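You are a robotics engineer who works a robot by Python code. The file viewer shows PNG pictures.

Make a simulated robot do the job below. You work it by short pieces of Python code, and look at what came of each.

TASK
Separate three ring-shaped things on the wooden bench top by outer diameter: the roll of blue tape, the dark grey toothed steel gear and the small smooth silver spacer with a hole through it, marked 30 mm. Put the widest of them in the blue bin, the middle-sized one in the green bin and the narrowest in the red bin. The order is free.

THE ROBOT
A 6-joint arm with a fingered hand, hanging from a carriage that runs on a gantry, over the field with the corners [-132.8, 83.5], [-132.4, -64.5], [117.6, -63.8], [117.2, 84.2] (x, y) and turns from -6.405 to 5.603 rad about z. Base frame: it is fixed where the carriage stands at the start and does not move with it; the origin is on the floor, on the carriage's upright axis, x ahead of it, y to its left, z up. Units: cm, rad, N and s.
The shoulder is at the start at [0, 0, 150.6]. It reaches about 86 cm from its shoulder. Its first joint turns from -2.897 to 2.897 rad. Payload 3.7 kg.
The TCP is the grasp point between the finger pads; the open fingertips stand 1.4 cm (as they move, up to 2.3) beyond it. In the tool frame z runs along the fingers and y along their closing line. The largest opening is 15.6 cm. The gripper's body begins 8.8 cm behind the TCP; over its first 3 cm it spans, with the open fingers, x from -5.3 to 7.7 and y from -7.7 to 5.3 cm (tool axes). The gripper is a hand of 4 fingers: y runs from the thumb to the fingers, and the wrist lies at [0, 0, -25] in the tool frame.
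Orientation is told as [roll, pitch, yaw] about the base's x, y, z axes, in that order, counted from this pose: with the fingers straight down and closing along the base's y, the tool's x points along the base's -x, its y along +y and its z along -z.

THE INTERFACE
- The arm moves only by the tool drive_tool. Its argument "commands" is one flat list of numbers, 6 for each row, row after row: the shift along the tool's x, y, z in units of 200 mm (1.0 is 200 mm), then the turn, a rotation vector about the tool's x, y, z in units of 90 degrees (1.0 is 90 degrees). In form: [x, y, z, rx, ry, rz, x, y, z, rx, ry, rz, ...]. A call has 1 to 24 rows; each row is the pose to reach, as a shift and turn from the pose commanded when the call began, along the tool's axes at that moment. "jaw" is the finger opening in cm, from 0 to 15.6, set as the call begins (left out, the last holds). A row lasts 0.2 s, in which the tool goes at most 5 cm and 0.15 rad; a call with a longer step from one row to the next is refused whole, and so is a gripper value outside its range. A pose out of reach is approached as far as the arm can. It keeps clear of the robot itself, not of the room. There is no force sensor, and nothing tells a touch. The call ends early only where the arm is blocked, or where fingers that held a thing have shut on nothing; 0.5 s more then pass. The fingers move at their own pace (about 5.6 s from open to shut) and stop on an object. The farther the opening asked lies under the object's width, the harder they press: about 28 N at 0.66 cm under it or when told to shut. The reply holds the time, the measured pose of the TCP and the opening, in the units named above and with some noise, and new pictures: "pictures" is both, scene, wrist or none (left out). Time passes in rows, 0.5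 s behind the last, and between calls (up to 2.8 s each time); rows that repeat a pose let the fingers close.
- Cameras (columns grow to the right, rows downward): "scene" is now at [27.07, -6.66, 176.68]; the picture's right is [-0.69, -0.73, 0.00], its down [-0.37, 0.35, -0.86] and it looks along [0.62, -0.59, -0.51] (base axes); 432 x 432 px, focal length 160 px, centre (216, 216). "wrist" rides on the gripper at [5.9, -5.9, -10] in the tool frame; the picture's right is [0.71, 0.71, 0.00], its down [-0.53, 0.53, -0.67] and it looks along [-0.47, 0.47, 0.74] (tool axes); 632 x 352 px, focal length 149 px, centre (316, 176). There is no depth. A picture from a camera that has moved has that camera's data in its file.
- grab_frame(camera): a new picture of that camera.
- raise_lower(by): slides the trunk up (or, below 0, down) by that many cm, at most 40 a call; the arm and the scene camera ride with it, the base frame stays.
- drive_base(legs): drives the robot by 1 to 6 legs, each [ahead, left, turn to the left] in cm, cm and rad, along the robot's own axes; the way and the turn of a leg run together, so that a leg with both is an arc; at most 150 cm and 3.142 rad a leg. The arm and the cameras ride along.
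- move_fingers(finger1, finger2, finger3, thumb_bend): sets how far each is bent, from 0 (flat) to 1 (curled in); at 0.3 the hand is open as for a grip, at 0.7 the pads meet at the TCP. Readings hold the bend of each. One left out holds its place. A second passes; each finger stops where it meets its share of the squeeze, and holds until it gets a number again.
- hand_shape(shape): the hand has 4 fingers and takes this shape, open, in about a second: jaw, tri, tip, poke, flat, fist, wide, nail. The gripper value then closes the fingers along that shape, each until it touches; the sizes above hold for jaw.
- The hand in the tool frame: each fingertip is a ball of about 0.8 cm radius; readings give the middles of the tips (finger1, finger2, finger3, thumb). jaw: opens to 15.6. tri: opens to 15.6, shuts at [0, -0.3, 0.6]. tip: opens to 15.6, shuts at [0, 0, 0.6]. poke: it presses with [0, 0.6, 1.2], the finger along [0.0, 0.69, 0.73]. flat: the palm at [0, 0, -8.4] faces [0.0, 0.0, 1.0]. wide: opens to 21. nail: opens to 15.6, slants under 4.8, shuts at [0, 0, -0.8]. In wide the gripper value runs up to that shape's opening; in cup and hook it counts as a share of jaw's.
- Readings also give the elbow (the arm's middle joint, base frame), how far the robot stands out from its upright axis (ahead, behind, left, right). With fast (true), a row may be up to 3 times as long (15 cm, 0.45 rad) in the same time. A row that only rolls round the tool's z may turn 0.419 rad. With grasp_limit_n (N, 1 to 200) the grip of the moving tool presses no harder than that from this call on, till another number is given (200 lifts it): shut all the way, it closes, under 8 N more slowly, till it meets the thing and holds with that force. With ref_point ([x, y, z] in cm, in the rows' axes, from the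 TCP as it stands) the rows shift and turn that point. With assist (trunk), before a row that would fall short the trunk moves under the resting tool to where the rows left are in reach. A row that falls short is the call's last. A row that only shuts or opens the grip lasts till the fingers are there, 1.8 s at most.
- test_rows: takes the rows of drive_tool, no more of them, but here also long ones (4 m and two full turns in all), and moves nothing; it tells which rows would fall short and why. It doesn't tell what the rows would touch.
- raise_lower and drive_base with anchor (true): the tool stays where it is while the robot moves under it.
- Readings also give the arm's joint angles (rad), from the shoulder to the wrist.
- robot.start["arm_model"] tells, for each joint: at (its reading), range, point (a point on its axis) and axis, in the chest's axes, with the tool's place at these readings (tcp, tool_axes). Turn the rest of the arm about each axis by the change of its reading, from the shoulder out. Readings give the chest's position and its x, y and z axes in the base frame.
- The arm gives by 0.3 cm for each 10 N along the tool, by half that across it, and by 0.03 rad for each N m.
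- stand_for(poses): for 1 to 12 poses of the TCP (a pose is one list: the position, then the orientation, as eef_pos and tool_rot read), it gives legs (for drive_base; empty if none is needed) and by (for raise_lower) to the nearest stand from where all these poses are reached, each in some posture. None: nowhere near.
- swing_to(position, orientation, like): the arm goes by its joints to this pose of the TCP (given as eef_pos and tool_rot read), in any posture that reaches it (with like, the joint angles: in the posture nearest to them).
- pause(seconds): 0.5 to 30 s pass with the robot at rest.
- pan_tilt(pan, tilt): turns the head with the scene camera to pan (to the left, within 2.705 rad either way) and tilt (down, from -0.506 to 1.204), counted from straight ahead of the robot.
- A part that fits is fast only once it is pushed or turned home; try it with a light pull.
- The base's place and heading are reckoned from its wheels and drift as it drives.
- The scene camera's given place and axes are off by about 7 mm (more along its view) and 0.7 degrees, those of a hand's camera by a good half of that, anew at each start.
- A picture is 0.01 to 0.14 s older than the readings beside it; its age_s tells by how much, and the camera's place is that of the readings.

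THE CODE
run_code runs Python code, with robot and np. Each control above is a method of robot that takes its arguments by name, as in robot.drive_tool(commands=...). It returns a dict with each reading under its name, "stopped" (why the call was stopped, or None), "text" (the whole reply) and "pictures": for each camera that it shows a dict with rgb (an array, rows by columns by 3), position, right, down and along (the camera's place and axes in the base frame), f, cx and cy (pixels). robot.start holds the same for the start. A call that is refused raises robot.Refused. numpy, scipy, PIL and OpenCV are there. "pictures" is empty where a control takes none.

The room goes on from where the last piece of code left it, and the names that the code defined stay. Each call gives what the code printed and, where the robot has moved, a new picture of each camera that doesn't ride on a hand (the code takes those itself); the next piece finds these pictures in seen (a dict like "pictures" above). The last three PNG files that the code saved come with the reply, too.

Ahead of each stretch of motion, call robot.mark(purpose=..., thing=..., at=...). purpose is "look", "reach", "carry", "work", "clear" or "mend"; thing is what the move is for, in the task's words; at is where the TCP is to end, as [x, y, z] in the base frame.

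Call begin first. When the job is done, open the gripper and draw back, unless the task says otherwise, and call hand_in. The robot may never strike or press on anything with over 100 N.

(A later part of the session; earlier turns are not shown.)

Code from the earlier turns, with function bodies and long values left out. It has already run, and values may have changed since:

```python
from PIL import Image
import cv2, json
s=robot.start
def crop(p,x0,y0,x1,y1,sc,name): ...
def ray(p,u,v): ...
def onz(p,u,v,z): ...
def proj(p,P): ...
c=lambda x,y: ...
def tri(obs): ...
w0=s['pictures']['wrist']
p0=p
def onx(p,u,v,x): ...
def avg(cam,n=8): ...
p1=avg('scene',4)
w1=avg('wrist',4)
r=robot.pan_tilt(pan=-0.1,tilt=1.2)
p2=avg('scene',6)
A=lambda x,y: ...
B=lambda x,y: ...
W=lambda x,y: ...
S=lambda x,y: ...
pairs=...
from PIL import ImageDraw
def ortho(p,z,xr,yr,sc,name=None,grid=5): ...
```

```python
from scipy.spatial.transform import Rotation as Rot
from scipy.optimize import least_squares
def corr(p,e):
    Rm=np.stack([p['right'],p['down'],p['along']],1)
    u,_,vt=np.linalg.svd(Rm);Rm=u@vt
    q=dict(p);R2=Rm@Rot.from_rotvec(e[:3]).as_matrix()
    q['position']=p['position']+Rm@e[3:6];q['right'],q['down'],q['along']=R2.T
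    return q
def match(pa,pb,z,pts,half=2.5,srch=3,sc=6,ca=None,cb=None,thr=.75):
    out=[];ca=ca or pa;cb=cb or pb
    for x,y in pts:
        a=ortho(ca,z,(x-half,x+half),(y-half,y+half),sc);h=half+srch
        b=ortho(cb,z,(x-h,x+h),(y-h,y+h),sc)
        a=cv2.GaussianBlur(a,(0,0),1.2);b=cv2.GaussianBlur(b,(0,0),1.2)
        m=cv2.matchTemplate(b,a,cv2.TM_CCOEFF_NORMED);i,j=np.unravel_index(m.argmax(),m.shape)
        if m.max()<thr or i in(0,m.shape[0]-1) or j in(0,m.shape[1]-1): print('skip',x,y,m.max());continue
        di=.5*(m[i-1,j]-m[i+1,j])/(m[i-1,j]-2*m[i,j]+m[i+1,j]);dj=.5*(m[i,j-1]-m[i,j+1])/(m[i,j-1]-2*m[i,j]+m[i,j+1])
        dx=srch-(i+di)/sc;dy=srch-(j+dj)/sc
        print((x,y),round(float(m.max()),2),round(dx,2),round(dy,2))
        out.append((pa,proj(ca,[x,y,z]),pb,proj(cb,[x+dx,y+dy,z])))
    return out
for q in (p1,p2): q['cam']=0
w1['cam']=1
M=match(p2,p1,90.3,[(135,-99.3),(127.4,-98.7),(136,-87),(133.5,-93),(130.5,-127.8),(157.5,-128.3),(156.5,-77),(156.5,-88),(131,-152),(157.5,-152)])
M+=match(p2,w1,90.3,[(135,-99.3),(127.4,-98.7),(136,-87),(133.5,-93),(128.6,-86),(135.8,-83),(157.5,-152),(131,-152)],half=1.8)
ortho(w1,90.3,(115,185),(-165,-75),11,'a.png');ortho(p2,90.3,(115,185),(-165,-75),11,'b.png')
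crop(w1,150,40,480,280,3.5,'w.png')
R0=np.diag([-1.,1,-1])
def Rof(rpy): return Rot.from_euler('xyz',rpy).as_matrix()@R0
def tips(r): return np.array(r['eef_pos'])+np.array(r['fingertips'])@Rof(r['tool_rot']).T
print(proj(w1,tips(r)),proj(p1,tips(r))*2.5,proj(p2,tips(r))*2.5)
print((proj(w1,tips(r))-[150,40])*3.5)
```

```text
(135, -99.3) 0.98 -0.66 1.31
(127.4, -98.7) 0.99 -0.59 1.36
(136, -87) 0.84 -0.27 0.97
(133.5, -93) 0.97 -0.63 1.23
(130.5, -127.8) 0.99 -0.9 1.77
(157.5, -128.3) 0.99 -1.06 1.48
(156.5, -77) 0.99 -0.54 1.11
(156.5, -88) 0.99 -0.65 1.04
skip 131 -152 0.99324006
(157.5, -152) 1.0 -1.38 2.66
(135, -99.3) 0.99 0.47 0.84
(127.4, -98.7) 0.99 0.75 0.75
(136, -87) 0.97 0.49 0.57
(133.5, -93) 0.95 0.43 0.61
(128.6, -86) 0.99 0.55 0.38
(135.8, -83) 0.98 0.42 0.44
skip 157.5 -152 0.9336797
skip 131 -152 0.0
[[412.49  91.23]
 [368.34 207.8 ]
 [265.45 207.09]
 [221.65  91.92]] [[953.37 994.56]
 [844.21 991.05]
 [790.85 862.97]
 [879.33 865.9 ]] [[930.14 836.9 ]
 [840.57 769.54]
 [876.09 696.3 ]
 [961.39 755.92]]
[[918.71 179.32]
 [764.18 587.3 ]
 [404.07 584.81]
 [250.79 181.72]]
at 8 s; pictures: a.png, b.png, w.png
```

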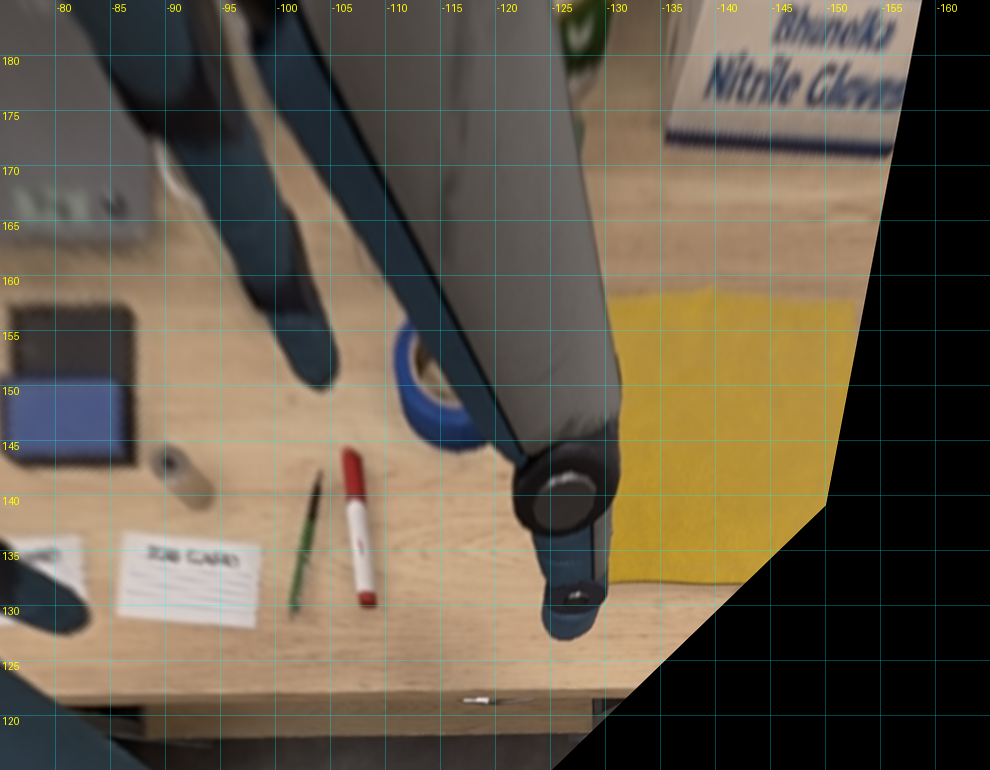

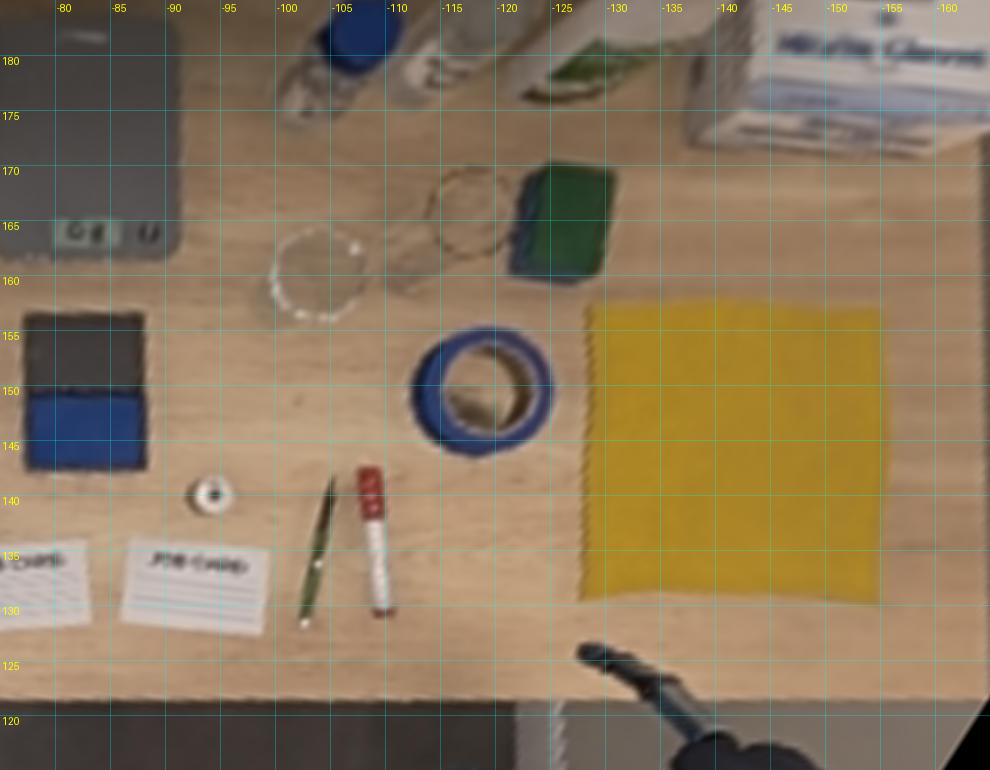

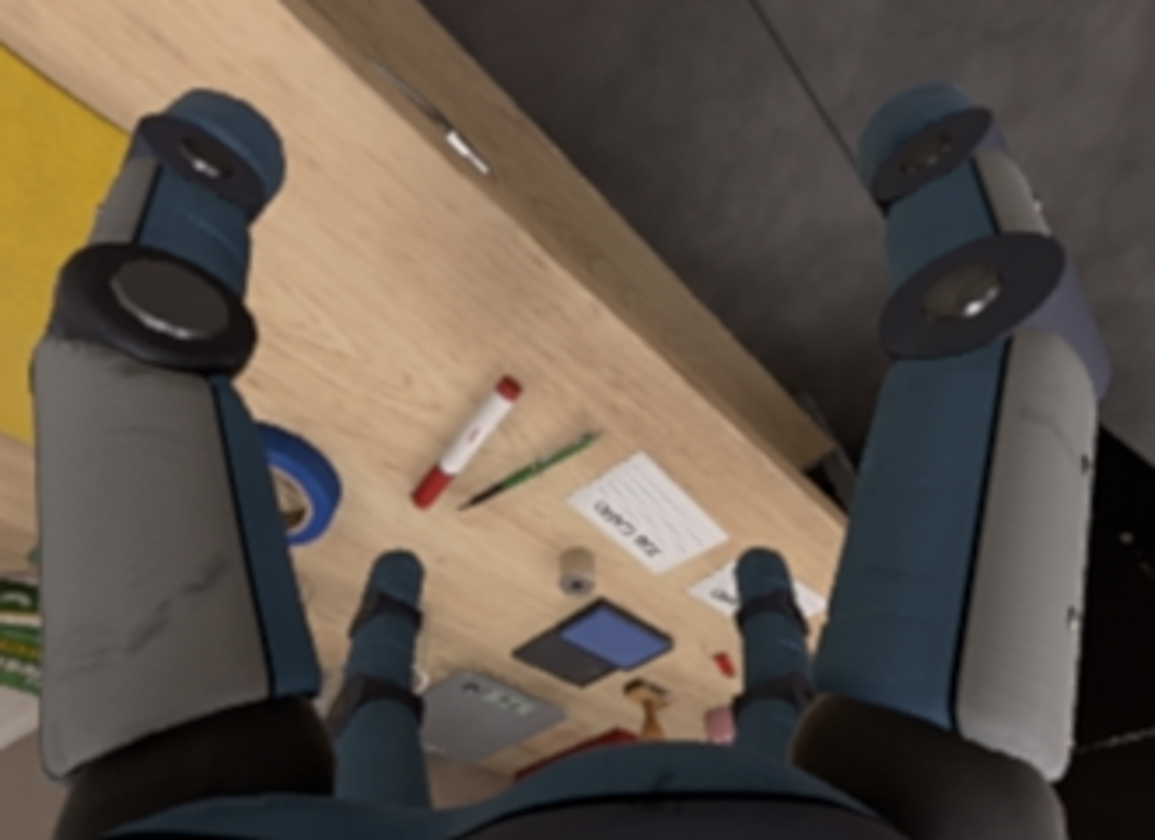

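```python
T=tips(r)
K=[(w1,T[1],np.array([150+762/3.5,40+575/3.5]),.8),(w1,T[2],np.array([150+397/3.5,40+575/3.5]),.8),
   (p1,T[2],np.array([801/2.5,870/2.5]),1.),(p2,T[2],np.array([887/2.5,700/2.5]),1.),(p2,T[1],np.array([850/2.5,777/2.5]),1.),(p1,T[1],np.array([858/2.5,1004/2.5]),1.5)]
def fit(M,K,x0=None):
    def res(x):
        e=[x[0:6],x[6:12]];z=x[12];o=[]
        cache={}
        def C(p):
            if id(p) not in cache: cache[id(p)]=corr(p,e[p['cam']])
            return cache[id(p)]
        for pa,ua,pb,ub in M:
            X=onz(C(pb),*ub,z);o+=list((proj(C(pa),X)-ua)/.4)
        for p_,X,u,sg in K: o+=list((proj(C(p_),X)-u)/sg)
        o+=list(x[0:3]/.01)+list(x[3:6]/[.6,.6,1.])+list(x[6:9]/.006)+list(x[9:12]/[.35,.35,.5])
        return np.array(o)
    x=np.zeros(13);x[12]=90.3
    so=least_squares(res,x,loss='soft_l1');J=so.jac
    print('x',np.round(so.x,3).tolist());print('sd',np.round(np.sqrt(np.diag(np.linalg.inv(J.T@J))),3).tolist());print(so.fun)
    return so.x
E=fit(M,K)
```

```text
x [0.006, -0.013, 0.003, 0.265, 0.143, 0.547, -0.001, 0.002, 0.002, 0.127, 0.367, 0.164, 90.43]
sd [0.006, 0.004, 0.003, 0.36, 0.384, 0.434, 0.006, 0.005, 0.005, 0.126, 0.12, 0.179, 0.271]
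[ 0.01  0.25 -0.04  0.15  0.72 -1.49  0.15  0.41  0.14  0.57  0.42 -0.18
 -0.87  0.11 -0.13  0.   -2.35  0.44 -0.27  0.28 -0.13 -0.71 -0.34 -0.19
  0.28  0.4   0.56 -0.11 -0.04  0.08 -0.28  0.38  0.27 -0.16  0.09  0.51
  0.39  0.17  0.77 -0.57 -0.07  0.23  0.62 -1.33  0.31  0.44  0.24  0.55
 -0.24  0.31  0.4   0.36  1.05  0.33]
at 8 s; pictures: none, as the robot has not moved
```

```python
def C(p): return corr(p,E[0:6] if p['cam']==0 else E[6:12])
ZB=90.4
ortho(C(p2),ZB,(120,190),(-80,-10),14,'a.png');ortho(C(p2),ZB,(120,190),(-145,-75),14,'b.png');ortho(C(w1),ZB,(120,190),(-145,-75),14,'c.png')
print('spacer top',tri([(C(p2),*B(393,682)),(C(w1),*W(628,461))]))
am=s['arm_model']
def fk(q,chest=np.zeros(3),yaw=0,allp=False):
    Rm=np.eye(3);t=np.zeros(3);pts=[]
    for i in range(7):
        pt=np.array(am['point'][i]);pts.append(Rm@pt+t)
        if i==2: continue
        Ri=Rot.from_rotvec(np.array(am['axis'][i])*(q[i]-am['at'][i])).as_matrix()
        t=t+Rm@(pt-Ri@pt);Rm=Rm@Ri
    Rz=Rot.from_euler('z',yaw).as_matrix()
    P=Rz@(Rm@np.array(am['tcp'])+t)+chest;Rt=Rz@Rm@np.array(am['tool_axes']).T
    if allp: return P,Rt,np.array(pts)@Rz.T+chest
    return P,Rt
lo=np.array([a for a,b in am['range']]);hi=np.array([b for a,b in am['range']]);idx=[0,1,3,4,5,6]
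def ik(P,Rt,q0,chest,yaw):
    def f(x):
        q=np.zeros(7);q[idx]=x;a,b=fk(q,chest,yaw)
        return np.r_[a-P,30*Rot.from_matrix(b@Rt.T).as_rotvec()]
    so=least_squares(f,np.clip(np.array(q0)[idx],lo[idx]+1e-3,hi[idx]-1e-3),bounds=(lo[idx],hi[idx]))
    q=np.zeros(7);q[idx]=so.x;return q,np.linalg.norm(so.fun)
print(fk(r['joint angles'],np.array(r['chest position']),-0.018,True))
for nm,P in dict(tape=[148.3,-116.5,92.2],spacer=[139.6,-93,92.5],gear=[151.5,-33.5,92],blue=[171,-24,94],green=[171,-41,94],red=[171,-58,94]).items():
    print(nm,robot.stand_for(poses=[P+[0,0,0]])['text'])
```

```text
spacer top (array([140.52, -92.44,  92.93]), [array([-0.,  0.]), array([-0.1,  0. ])])
(array([ 119.64, -112.07,  109.89]), array([[-1.  ,  0.02,  0.  ],
       [ 0.02,  1.  , -0.  ],
       [-0.  , -0.  , -1.  ]]), array([[ 108.2 ,  -62.71,  160.54],
       [ 108.2 ,  -62.71,  150.7 ],
       [ 109.71,  -69.23,  143.02],
       [ 113.84,  -87.02,  127.43],
       [ 118.14, -105.55,  131.98],
       [ 119.65, -112.07,  134.92],
       [ 119.65, -112.07,  127.92]]))
tape legs: None
by: None
spacer legs: [[5.49, -0.63, 0.0]]
by: -10.0
gear legs: [[7.5, 7.5, 0.0]]
by: -10.0
blue legs: [[8.79, 28.62, 0.0]]
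by: -30.0
green legs: [[9.09, 14.41, 0.0]]
by: -20.0
red legs: [[9.25, 6.91, 0.0]]
by: -20.0
at 8 s; pictures: scene, a.png, b.png, c.png
```

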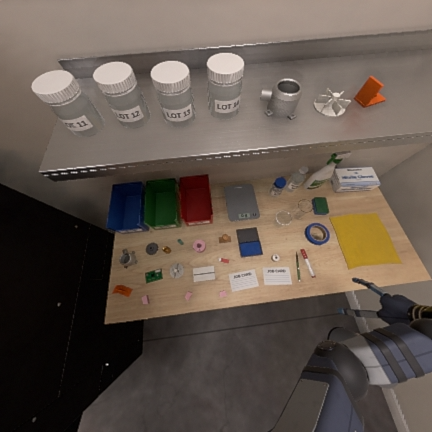

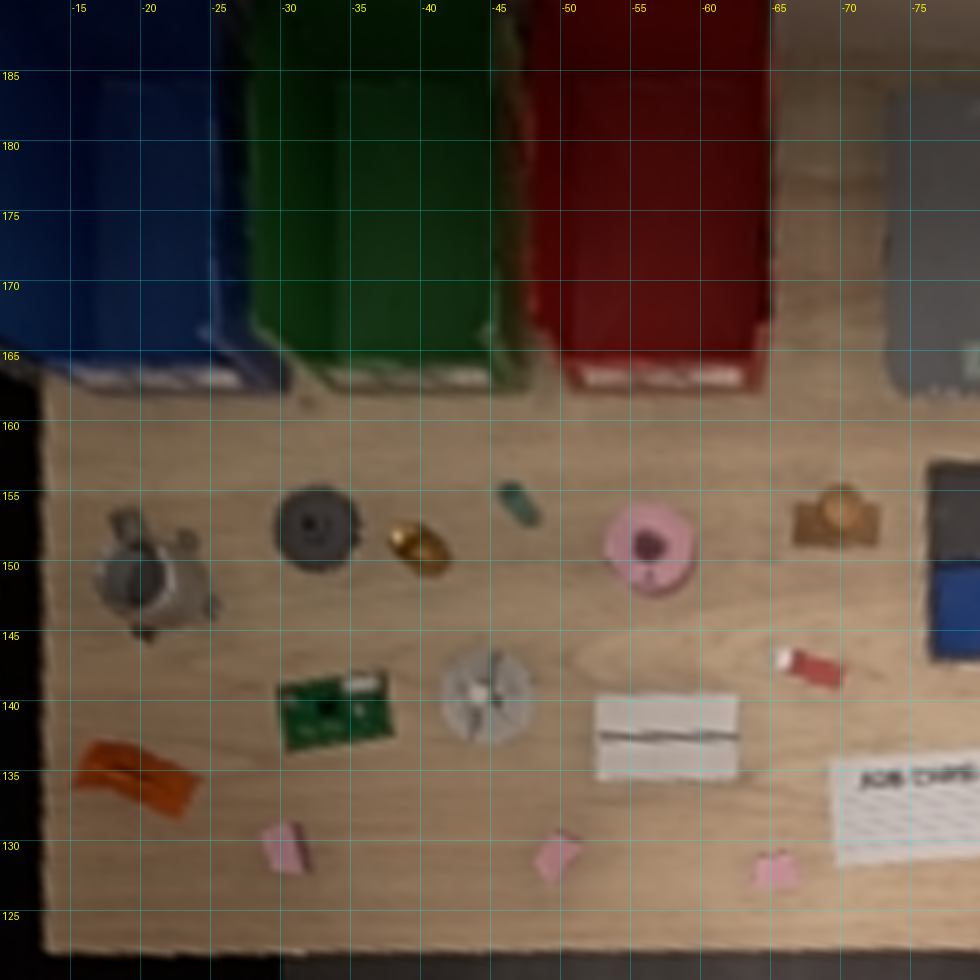

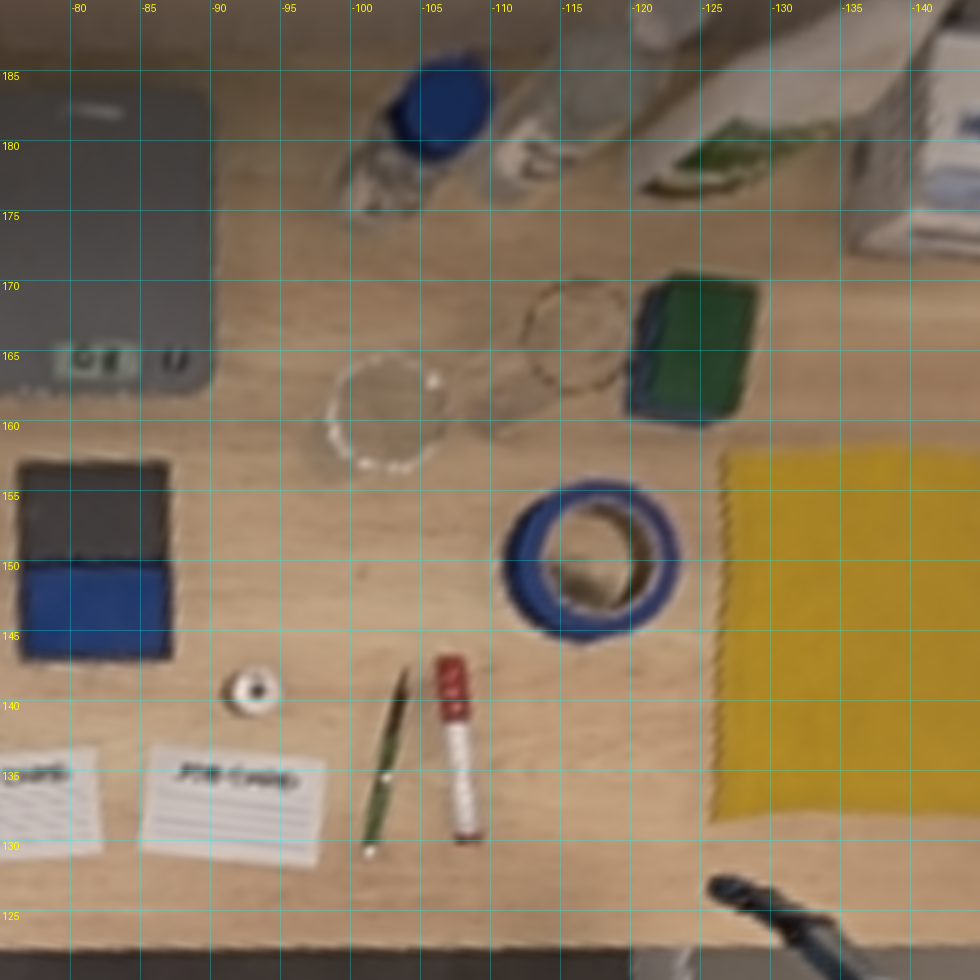

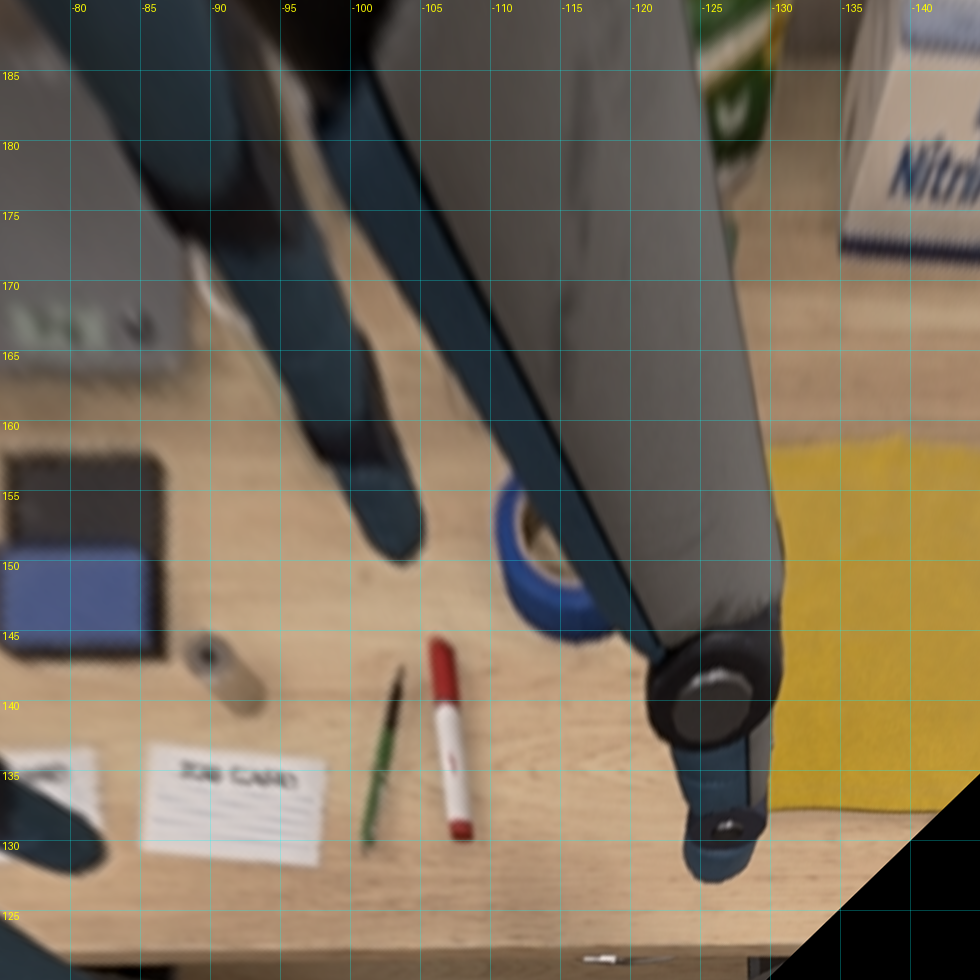

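```python
robot.mark(purpose="reach",thing="the small silver spacer",at=[140.5,-92.4,93])
r=robot.drive_base(legs=[[9.3,-0.7,0]])
print(r['text'])
def snap(cam,n=5):
    q=avg(cam,n);q['cam']=0 if cam=='scene' else 1;return q
p3=snap('scene');w3=snap('wrist')
ortho(C(p3),ZB,(120,190),(-80,-10),14,'a.png');ortho(C(p3),ZB,(120,190),(-145,-75),14,'b.png');ortho(C(w3),ZB,(120,190),(-145,-75),14,'c.png')
```

```text
t: 9.1
eef_pos: [128.61, -112.74, 109.78]
tool_rot: [-0.001, 0.0, -0.016]
finger_gap: 15.58
shape: jaw
bend: [0.3, 0.3, 0.3, 0.3]
fingertips: [[8.55, -0.05, 0.61], [-0.03, 8.63, 0.61], [-8.51, -0.01, 0.66], [0.06, -8.53, 0.57]]
joint angles: [1.325, 0.717, 0.0, 1.269, 0.0, -1.986, -2.896]
elbow: [122.86, -87.87, 127.42]
trunk travel left (down, up): [-57.3, 10.6]
robot x, y, heading: [116.87, -63.27, -0.022]
stands out: [29.5, 9.4, 9.4, 58.6]
chest position: [117.17, -63.42, 150.62]
chest axes: [[0.9998, -0.0179, -0.0001], [0.0179, 0.9998, 0.0], [0.0001, 0.0, 1.0]]
head pan, tilt: [-0.099, 1.199]
at 9 s; pictures: scene, a.png, b.png, c.png
```

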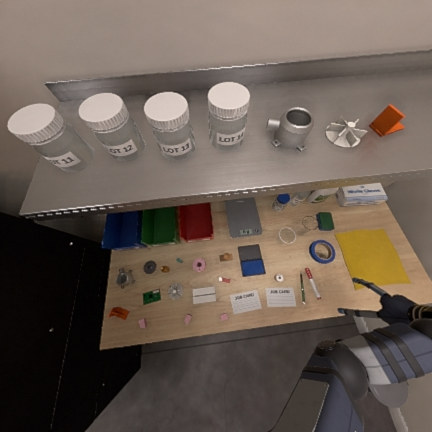

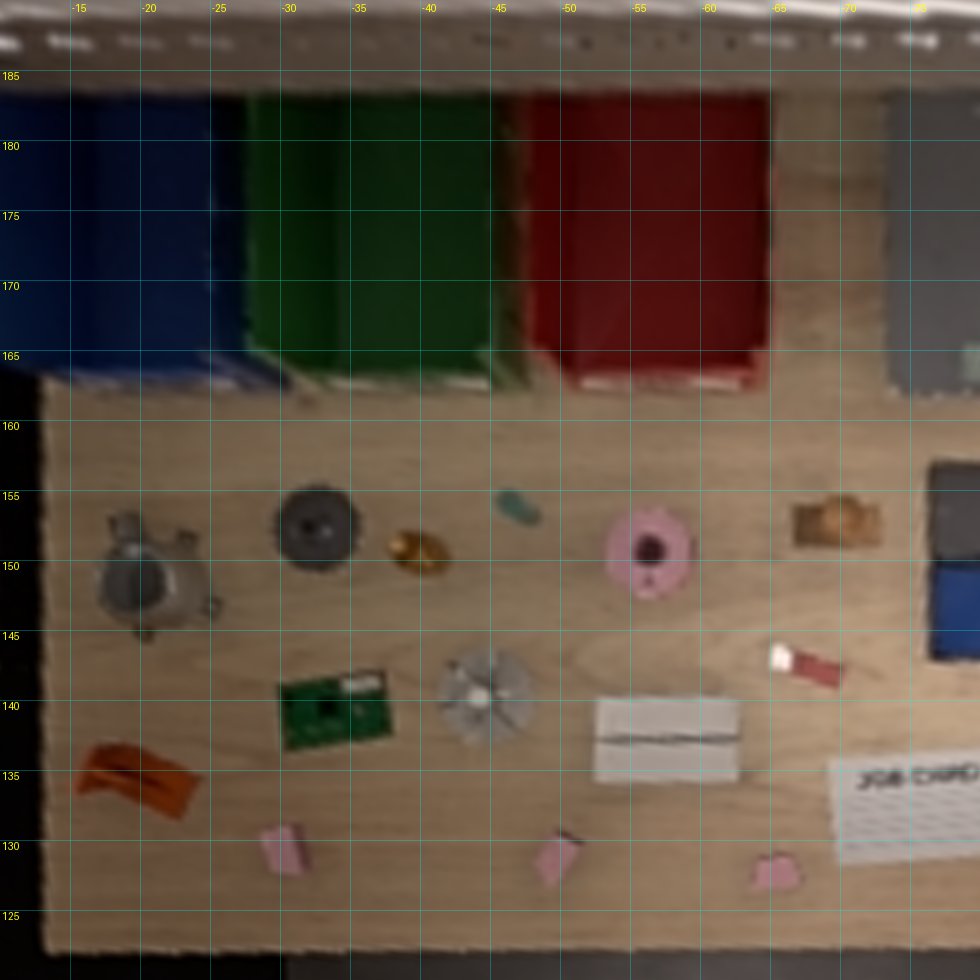

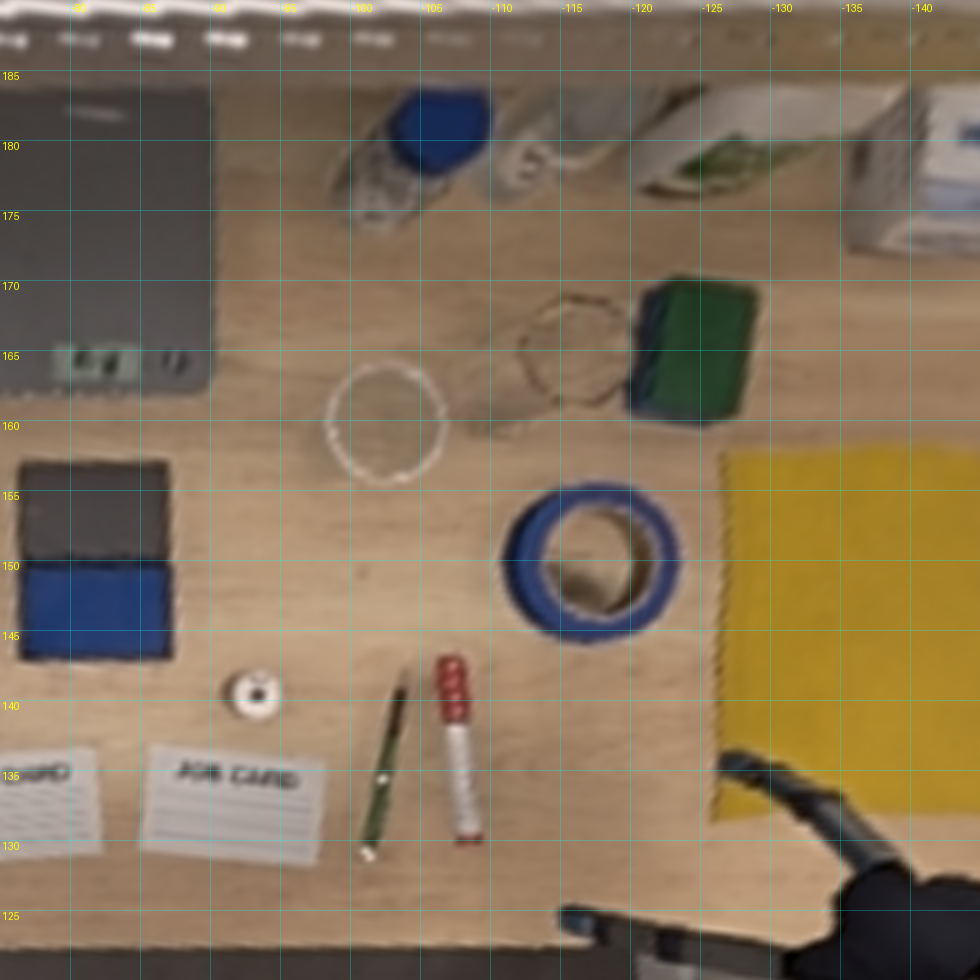

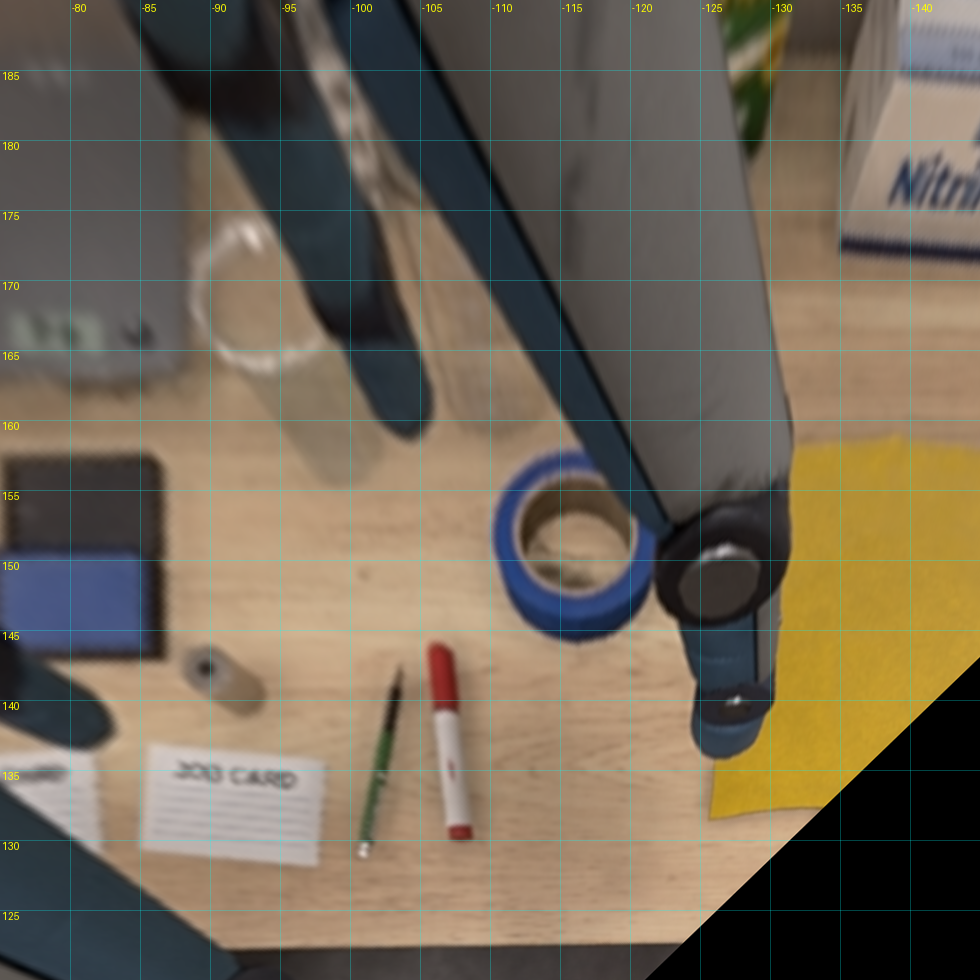

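```python
pts=[(135.6,-98),(128.1,-97.6),(136.6,-85.8),(134.2,-92),(129.2,-85),(149,-100.8)]
M+=match(p3,w3,ZB,pts,half=1.8,srch=1.2,ca=C(p3),cb=C(w3))
M+=match(w1,w3,ZB,pts[:5],half=1.8,srch=1.2,ca=C(w1),cb=C(w3))
M+=match(p3,p2,ZB,pts+[(128.2,-70),(135.8,-69.3),(122,-13.2)],half=2.5,srch=1.2,ca=C(p3),cb=C(p2))
def opx(p,x,y,z=None): return proj(C(p),[x,y,ZB if z is None else z])
O=lambda X,Y:(190-Y/14,-75-X/14)
sp=[(p3,*opx(p3,*O(258,694))),(w3,*opx(w3,*O(206,668))),(w1,*W(628,461))]
tp=[(p3,*opx(p3,*O(601,560))),(w3,*opx(w3,*O(574,532)))]
E=fit(M,K)
print('spacer',tri([(C(a),u,v) for a,u,v in sp]));print('tape',tri([(C(a),u,v) for a,u,v in tp]))
from scipy.interpolate import PchipInterpolator
def Rt(yaw,tilt=0,az=0):
    # tilt: fingers lean towards azimuth az (deg)
    a=np.radians(az);ax=np.array([np.sin(a),-np.cos(a),0])
    return Rot.from_rotvec(ax*np.radians(tilt)).as_matrix()@Rof([0,0,np.radians(yaw)])
def plan(r,wps,v=3.5,w=.11,n=None):
    P0=np.array(r['eef_pos']);Ra=Rof(r['tool_rot'])
    X=[np.r_[P0,0,0,0]]+[np.r_[P,Rot.from_matrix(Ra.T@Rm).as_rotvec()] for P,Rm in wps];X=np.array(X,float)
    d=np.maximum(np.linalg.norm(np.diff(X[:,:3],axis=0),axis=1)/v,np.linalg.norm(np.diff(X[:,3:],axis=0),axis=1)/w)+1e-6
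    u=np.r_[0,np.cumsum(d)];f=PchipInterpolator(u,X)
    n=n or min(24,int(np.ceil(u[-1]))+2)
    sp_=np.minimum(1,np.minimum(np.arange(n)+1,n-np.arange(n))/2.5);ss=np.cumsum(sp_)/sp_.sum()*u[-1]
    Y=f(ss);rows=np.c_[(Y[:,:3]-P0)@Ra/20,Y[:,3:]/(np.pi/2)]
    poses=[(y[:3],Ra@Rot.from_rotvec(y[3:]).as_matrix()) for y in Y]
    return [float(a) for a in rows.ravel()],poses
def check(r,poses):
    q=r['joint angles'];ch=np.array(r['chest position']);yw=np.arctan2(r['chest axes'][0][1],r['chest axes'][0][0])
    for P,Rm in poses:
        q,e=ik(P,Rm,q,ch,yw);print(P,q,round(e,2),'elbow',fk(q,ch,yw,True)[2][3])
print(Rt(0,10,0)[:,2])
rows,poses=plan(r,[([140.5,-92.4,100.5],Rt(-45))])
check(r,poses);print(robot.test_rows(commands=rows)['text'])
```

```text
(135.6, -98) 0.98 0.04 0.21
(128.1, -97.6) 0.98 0.06 0.07
(136.6, -85.8) 0.97 -0.02 0.17
(134.2, -92) 0.92 -0.03 0.02
(129.2, -85) 0.97 0.16 -0.15
(149, -100.8) 0.93 -0.21 -0.16
(135.6, -98) 0.95 0.09 0.08
(128.1, -97.6) 0.98 0.03 0.09
(136.6, -85.8) 0.98 0.05 0.01
(134.2, -92) 0.91 0.02 0.12
(129.2, -85) 0.96 0.21 -0.1
(135.6, -98) 0.9 -0.04 0.03
(128.1, -97.6) 0.98 -0.12 -0.06
(136.6, -85.8) 0.9 0.0 -0.1
(134.2, -92) 0.95 -0.03 0.01
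(129.2, -85) 0.97 -0.1 -0.04
(149, -100.8) 0.99 -0.07 0.04
(128.2, -70) 0.97 -0.1 -0.02
(135.8, -69.3) 0.96 -0.05 -0.03
(122, -13.2) 1.0 -0.01 -0.01
x [0.006, -0.015, 0.002, 0.129, 0.107, 0.377, -0.001, 0.003, -0.001, 0.096, 0.35, 0.094, 90.268]
sd [0.005, 0.004, 0.002, 0.319, 0.361, 0.333, 0.005, 0.005, 0.004, 0.129, 0.112, 0.16, 0.179]
[-0.    0.27 -0.03  0.15  0.72 -1.45  0.16  0.43  0.16  0.53  0.4  -0.19
 -0.86  0.24 -0.14  0.1  -2.31  0.36 -0.37  0.07 -0.12 -0.8  -0.53 -0.23
  0.16  0.3   0.48 -0.04 -0.23  0.09 -0.96 -0.05 -0.12 -0.2  -0.72  0.38
  0.18  0.3   0.96 -0.89  1.16  0.8   0.15  0.37  0.53  0.24 -0.06 -0.08
  0.73  0.2  -1.82  0.16 -0.23  0.06  0.45  0.51  0.43 -0.25 -0.07  0.03
  0.26  0.42 -0.2   0.21  0.13  0.45  0.11  0.06  0.05 -0.2  -0.5   0.65
  0.58 -0.27  0.36  0.43  0.7   0.28  1.05 -0.54  0.07  0.06  0.62 -1.46
  0.22  0.22  0.18  0.38 -0.19  0.46 -0.12  0.27  1.    0.19]
spacer (array([140.51, -92.34,  92.96]), [array([-0. ,  0.1]), array([-0.2, -0.3]), array([0.1, 0.3])])
tape (array([ 149.85, -116.22,   92.69]), [array([-0.1,  0.1]), array([-0.3,  0.1])])
[ 0.17  0.   -0.98]
[ 129.18 -111.77  109.34] [ 1.31  0.68  0.    1.31 -0.   -2.   -2.84] 0.0 elbow [123.   -86.88 126.54]
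[ 130.31 -109.83  108.45] [ 1.28  0.63  0.    1.38 -0.   -2.01 -2.74] 0.22 elbow [123.38 -85.34 125.22]
[ 131.72 -107.41  107.35] [ 1.23  0.56  0.    1.45 -0.   -2.01 -2.6 ] 0.58 elbow [123.77 -83.37 123.74]
[ 133.14 -104.99  106.24] [ 1.19  0.49  0.    1.52 -0.   -2.01 -2.46] 0.74 elbow [124.06 -81.35 122.42]
[ 134.56 -102.57  105.14] [ 1.13  0.43  0.    1.58 -0.   -2.01 -2.32] 0.73 elbow [124.25 -79.37 121.3 ]
[ 135.97 -100.15  104.04] [ 1.08  0.38  0.    1.64 -0.   -2.01 -2.18] 0.55 elbow [124.37 -77.48 120.37]
[137.39 -97.73 102.93] [ 1.02  0.33  0.    1.68 -0.   -2.01 -2.02] 0.24 elbow [124.42 -75.73 119.64]
[138.8  -95.31 101.83] [ 0.96  0.28  0.    1.71 -0.   -2.   -1.87] 0.0 elbow [124.42 -74.1  119.04]
[139.93 -93.37 100.94] [ 0.9   0.25  0.    1.73 -0.   -1.98 -1.74] 0.0 elbow [124.34 -72.86 118.63]
[140.5 -92.4 100.5] [ 0.88  0.24  0.    1.73 -0.   -1.97 -1.68] 0.0 elbow [124.3  -72.28 118.45]
would fall short: row 3, 4, 5, 6, 7 (row 3: joint 5 at its end (1 is at the shoulder); short by 3.0 cm and 0.087 rad; another posture of the arm reaches the last pose; with assist the robot looks for a place from which the rows are in reach)
fingertips at the last pose, as now bent (base frame): [[134.5, -86.4, 99.9], [146.7, -86.4, 99.9], [146.6, -98.6, 99.9], [134.5, -98.5, 99.9]]
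at 9 s; pictures: scene
```

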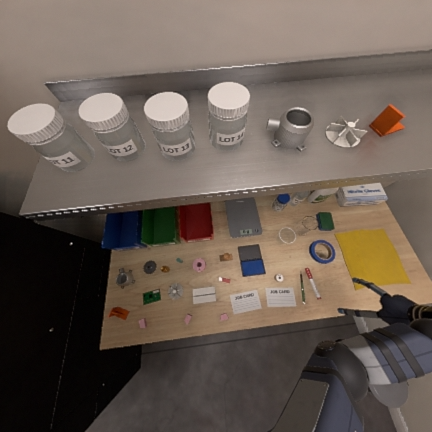

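```python
ZB=90.3
def go(wps,jaw=None,v=3.5,w=.11,n=None,**kw):
    global r
    rows,poses=plan(r,wps,v,w,n)
    t=robot.test_rows(commands=rows)['text']
    if 'would fall short: row' in t:
        print('NOT RUN',t);check(r,poses);return False
    if jaw is not None: kw['jaw']=jaw
    r=robot.drive_tool(commands=rows,**kw);print(r['stopped']);print(r['text']);return True
robot.mark(purpose="reach",thing="the small silver spacer",at=[140.5,-92.35,93.1])
if go([([134.5,-102.5,103.0],Rt(-23)),([140.5,-92.35,99.0],Rt(-45))],jaw=6.0,n=14):
    w4=snap('wrist');p4=snap('scene');r4=r
    crop(w4,0,0,632,352,2,'w.png');crop(p4,220,200,400,380,5,'a.png');ortho(C(w4),ZB,(120,165),(-125,-80),22,'c.png')
```

```text
None
t: 12.4
eef_pos: [140.67, -92.44, 98.93]
tool_rot: [-0.001, -0.001, -0.791]
finger_gap: 5.9
shape: jaw
bend: [0.55, 0.55, 0.55, 0.55]
fingertips: [[3.76, 0.07, 0.61], [0.04, 3.77, 0.66], [-3.73, 0.02, 0.6], [-0.04, -3.83, 0.68]]
joint angles: [0.873, 0.225, 0.0, 1.691, -0.003, -1.916, -1.669]
elbow: [124.03, -71.82, 118.2]
joints allow a turn about the tool's z of: [4.712, -1.222]
trunk travel left (down, up): [-57.3, 10.6]
robot x, y, heading: [116.92, -63.27, -0.022]
stands out: [30.0, 9.4, 9.4, 34.7]
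chest position: [117.22, -63.42, 150.62]
chest axes: [[0.9998, -0.0179, 0.0], [0.0179, 0.9998, 0.0], [0.0, 0.0, 1.0]]
head pan, tilt: [-0.099, 1.199]
at 12 s; pictures: scene, w.png, a.png, c.png
```

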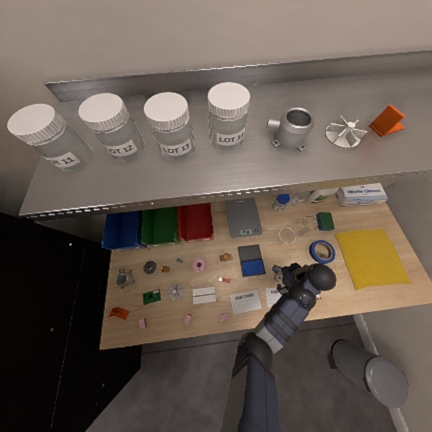

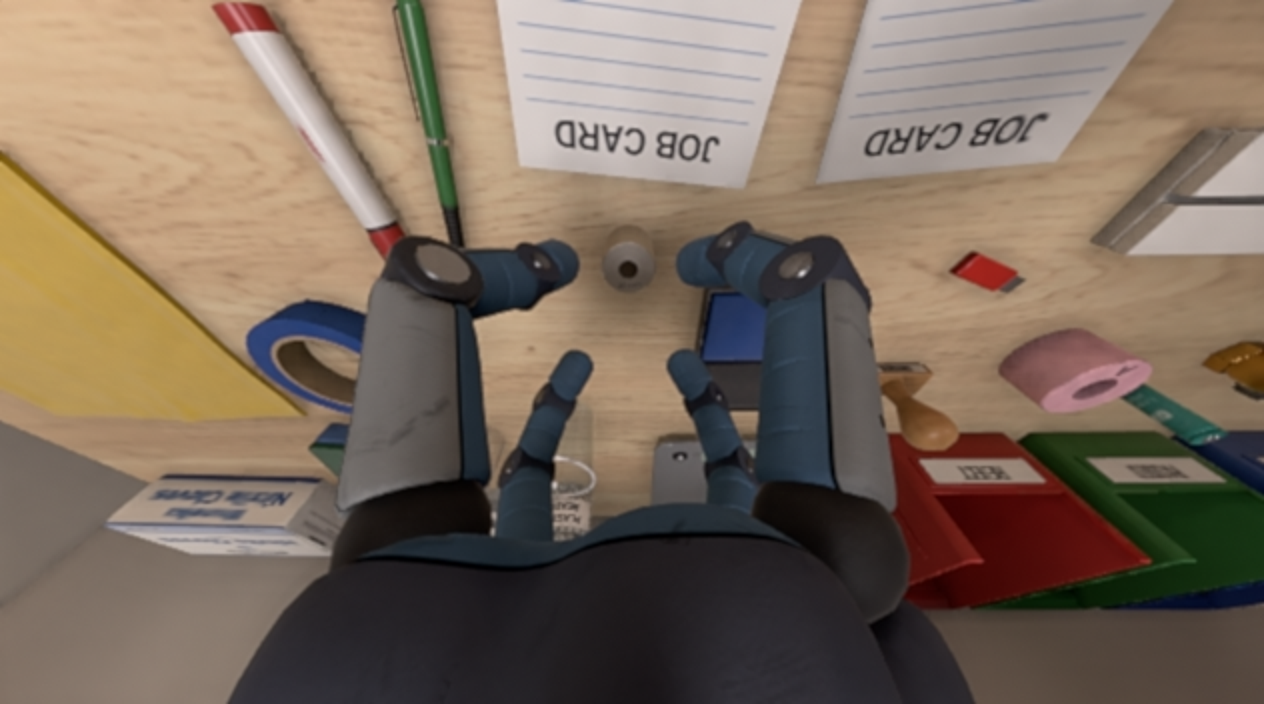

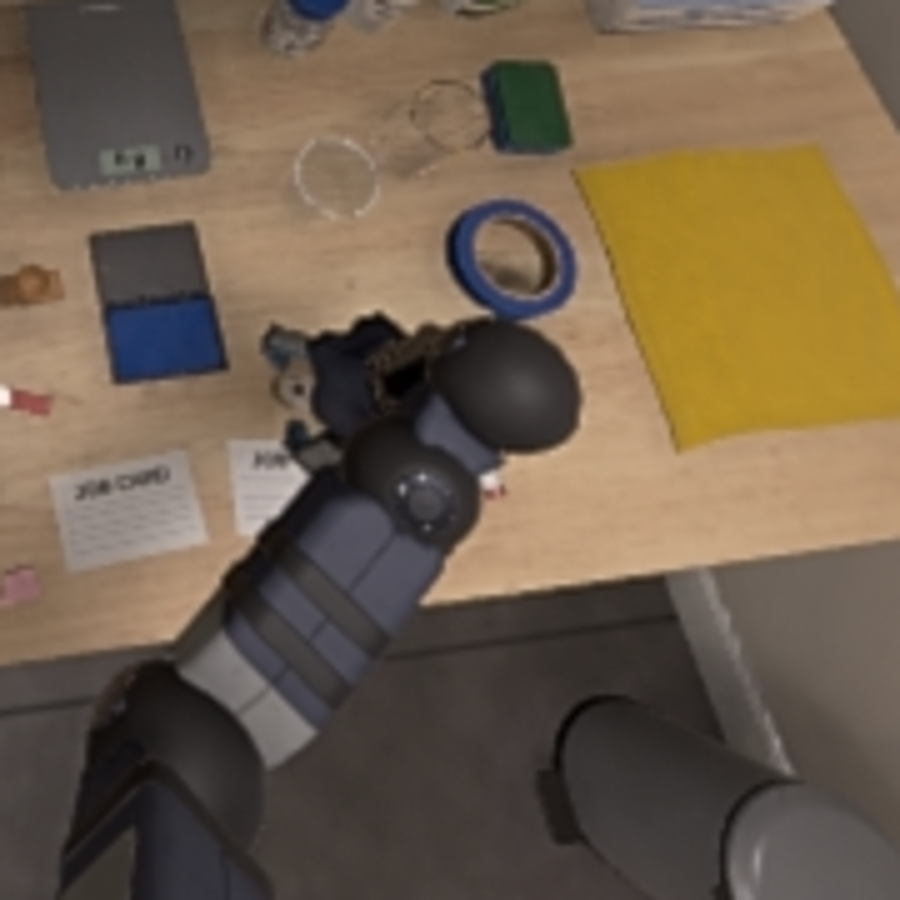

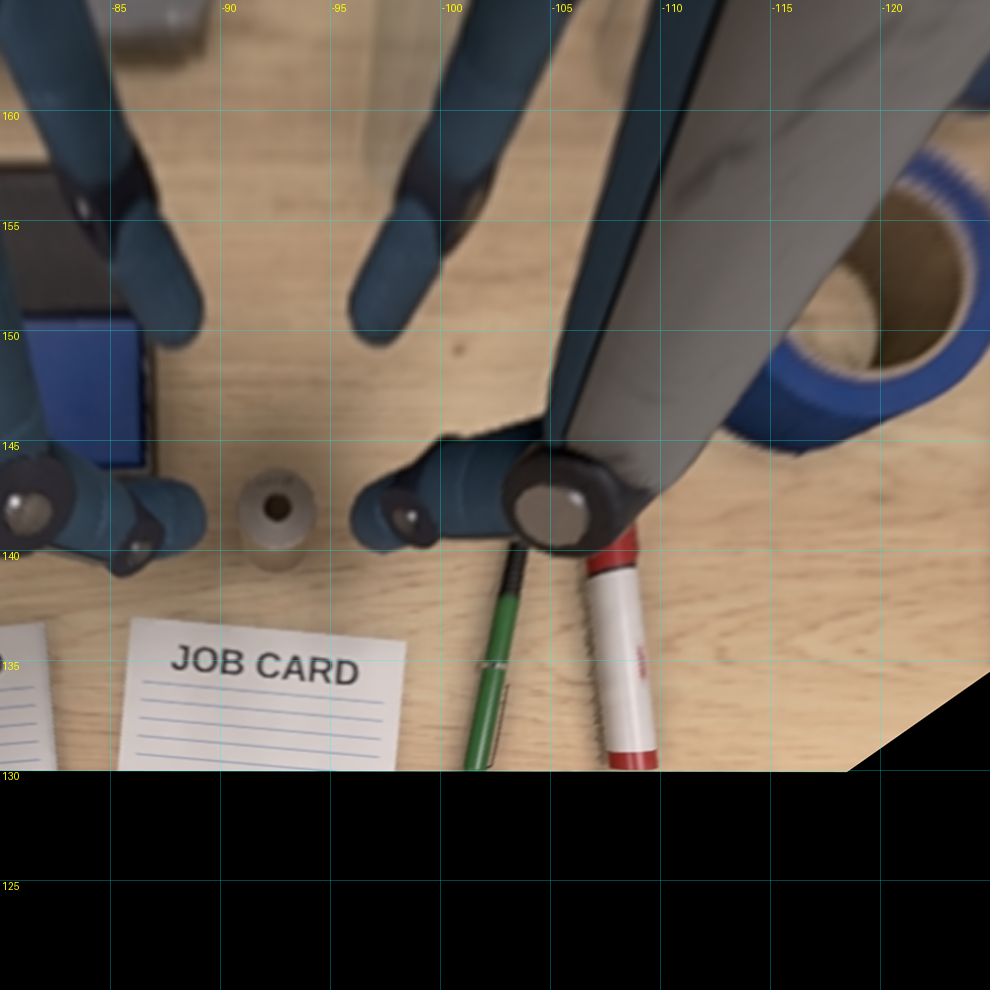

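```python
M+=match(w3,w4,ZB,[(135.6,-98),(136.6,-85.8),(134.2,-92),(149,-100.8),(131.5,-125.7)],half=1.8,srch=1.5,ca=C(w3),cb=C(w4))
M+=match(p3,w4,ZB,[(135.6,-98),(136.6,-85.8),(149,-100.8),(135.8,-69.3),(136.5,-82)],half=1.8,srch=1.5,ca=C(p3),cb=C(w4))
T=tips(r4)
print(proj(C(w4),T)*2)
K+=[(w4,T[1],np.array([685,367])/2,.8),(w4,T[2],np.array([575,367])/2,.8),(w4,T[0],np.array([702,263])/2,.8),(w4,T[3],np.array([554,263])/2,.8)]
E=fit(M,K)
sp4=sp+[(w4,628/2,269/2)]
print('spacer',tri([(C(a),u,v) for a,u,v in sp4]))
def toolray(w,rr,u,v):
    q=C(w);Rm=Rof(rr['tool_rot']);return (q['position']-rr['eef_pos'])@Rm, ray(q,u,v)@Rm
def onplane(w,rr,u,v,ax,val):
    o,d=toolray(w,rr,u,v);return o+d*(val-o[ax])/d[ax]
for nm,u,v in [('thumb mid',441,264),('thumb dist',536,262)]: print(nm,onplane(w4,r4,u/2,v/2,0,.9))
for nm,u,v in [('f3 mid',528,470),('f3 dist',553,403),('f3 base',520,540)]: print(nm,onplane(w4,r4,u/2,v/2,1,0))
w0['cam']=1
for nm,u,v in [('thumb mid',396,250),('thumb dist',416,170)]: print(nm,onplane(w0,s,u/2,v/2,0,.9))
for nm,u,v in [('f3 mid',516,484),('f3 dist',521,431),('f3 base',520,540)]: print(nm,onplane(w0,s,u/2,v/2,1,0))
crop(w4,230,90,400,280,6,'w.png');crop(w4,430,150,632,320,5,'a.png')
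```

```text
(135.6, -98) 0.84 -0.11 -0.5
(136.6, -85.8) 0.91 -0.03 -0.38
(134.2, -92) 0.76 0.22 -0.31
skip 149 -100.8 0.6413289
skip 131.5 -125.7 0.09295877
(135.6, -98) 0.82 -0.12 -0.34
(136.6, -85.8) 0.81 -0.1 -0.3
skip 149 -100.8 0.72419447
(135.8, -69.3) 0.96 -0.23 -0.67
(136.5, -82) 0.86 -0.03 -0.23
[[698.53 273.01]
 [682.37 366.77]
 [578.62 367.42]
 [560.42 269.91]]
x [0.008, -0.012, 0.005, 0.366, 0.109, 0.61, 0.002, -0.005, 0.003, 0.263, 0.478, 0.355, 90.351]
sd [0.005, 0.003, 0.002, 0.295, 0.36, 0.301, 0.004, 0.003, 0.004, 0.09, 0.076, 0.126, 0.154]
[ 0.08  0.24  0.06  0.16  0.78 -1.48  0.23  0.42  0.24  0.52  0.47 -0.26
 -0.88  0.1  -0.12 -0.03 -2.3   0.34 -0.7   0.28 -0.64 -0.83 -0.11 -0.12
  0.12  0.39  0.76 -0.26  0.46  0.14 -1.52 -0.13 -0.91 -0.57 -0.5   0.08
 -0.1   0.04  1.   -1.57  0.84  1.16  0.04  1.05  0.29  1.07 -0.37  0.5
  0.48  0.85 -2.25  0.83  0.03  0.22  0.72  0.7   0.66 -0.08  0.17  0.2
  0.51  0.62  0.03  0.32  0.34  0.68  0.31  0.25  0.12  0.17 -0.93 -2.11
 -0.4  -0.42 -2.12  0.92 -0.03  0.47  0.1   0.09  3.13  0.09 -0.18 -0.38
  0.51  0.29 -0.46 -0.37  0.08  0.98  0.16  0.35  0.64 -0.28  0.05  0.69
 -1.59 -1.07  1.18 -0.45 -2.59  3.46  1.72  2.    0.81 -1.21  0.52  0.61
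  0.18  0.61  0.34 -0.88  0.49  0.75  1.37  0.71]
spacer (array([140.62, -92.57,  93.  ]), [array([-0.1,  0.1]), array([-0.3, -0.3]), array([0. , 0.5]), array([-0.3, -0.5])])
thumb mid [ 0.9  -6.28 -4.22]
thumb dist [ 0.9  -4.69 -1.69]
f3 mid [-5.98  0.   -4.04]
f3 dist [-5.26  0.   -0.88]
f3 base [-5.12  0.   -6.82]
thumb mid [ 0.9  -6.89 -4.49]
thumb dist [ 0.9  -8.03 -1.57]
f3 mid [-6.54  0.   -4.43]
f3 dist [-7.84  0.   -1.24]
f3 base [-4.93  0.   -6.82]
at 12 s; pictures: w.png, a.png
```

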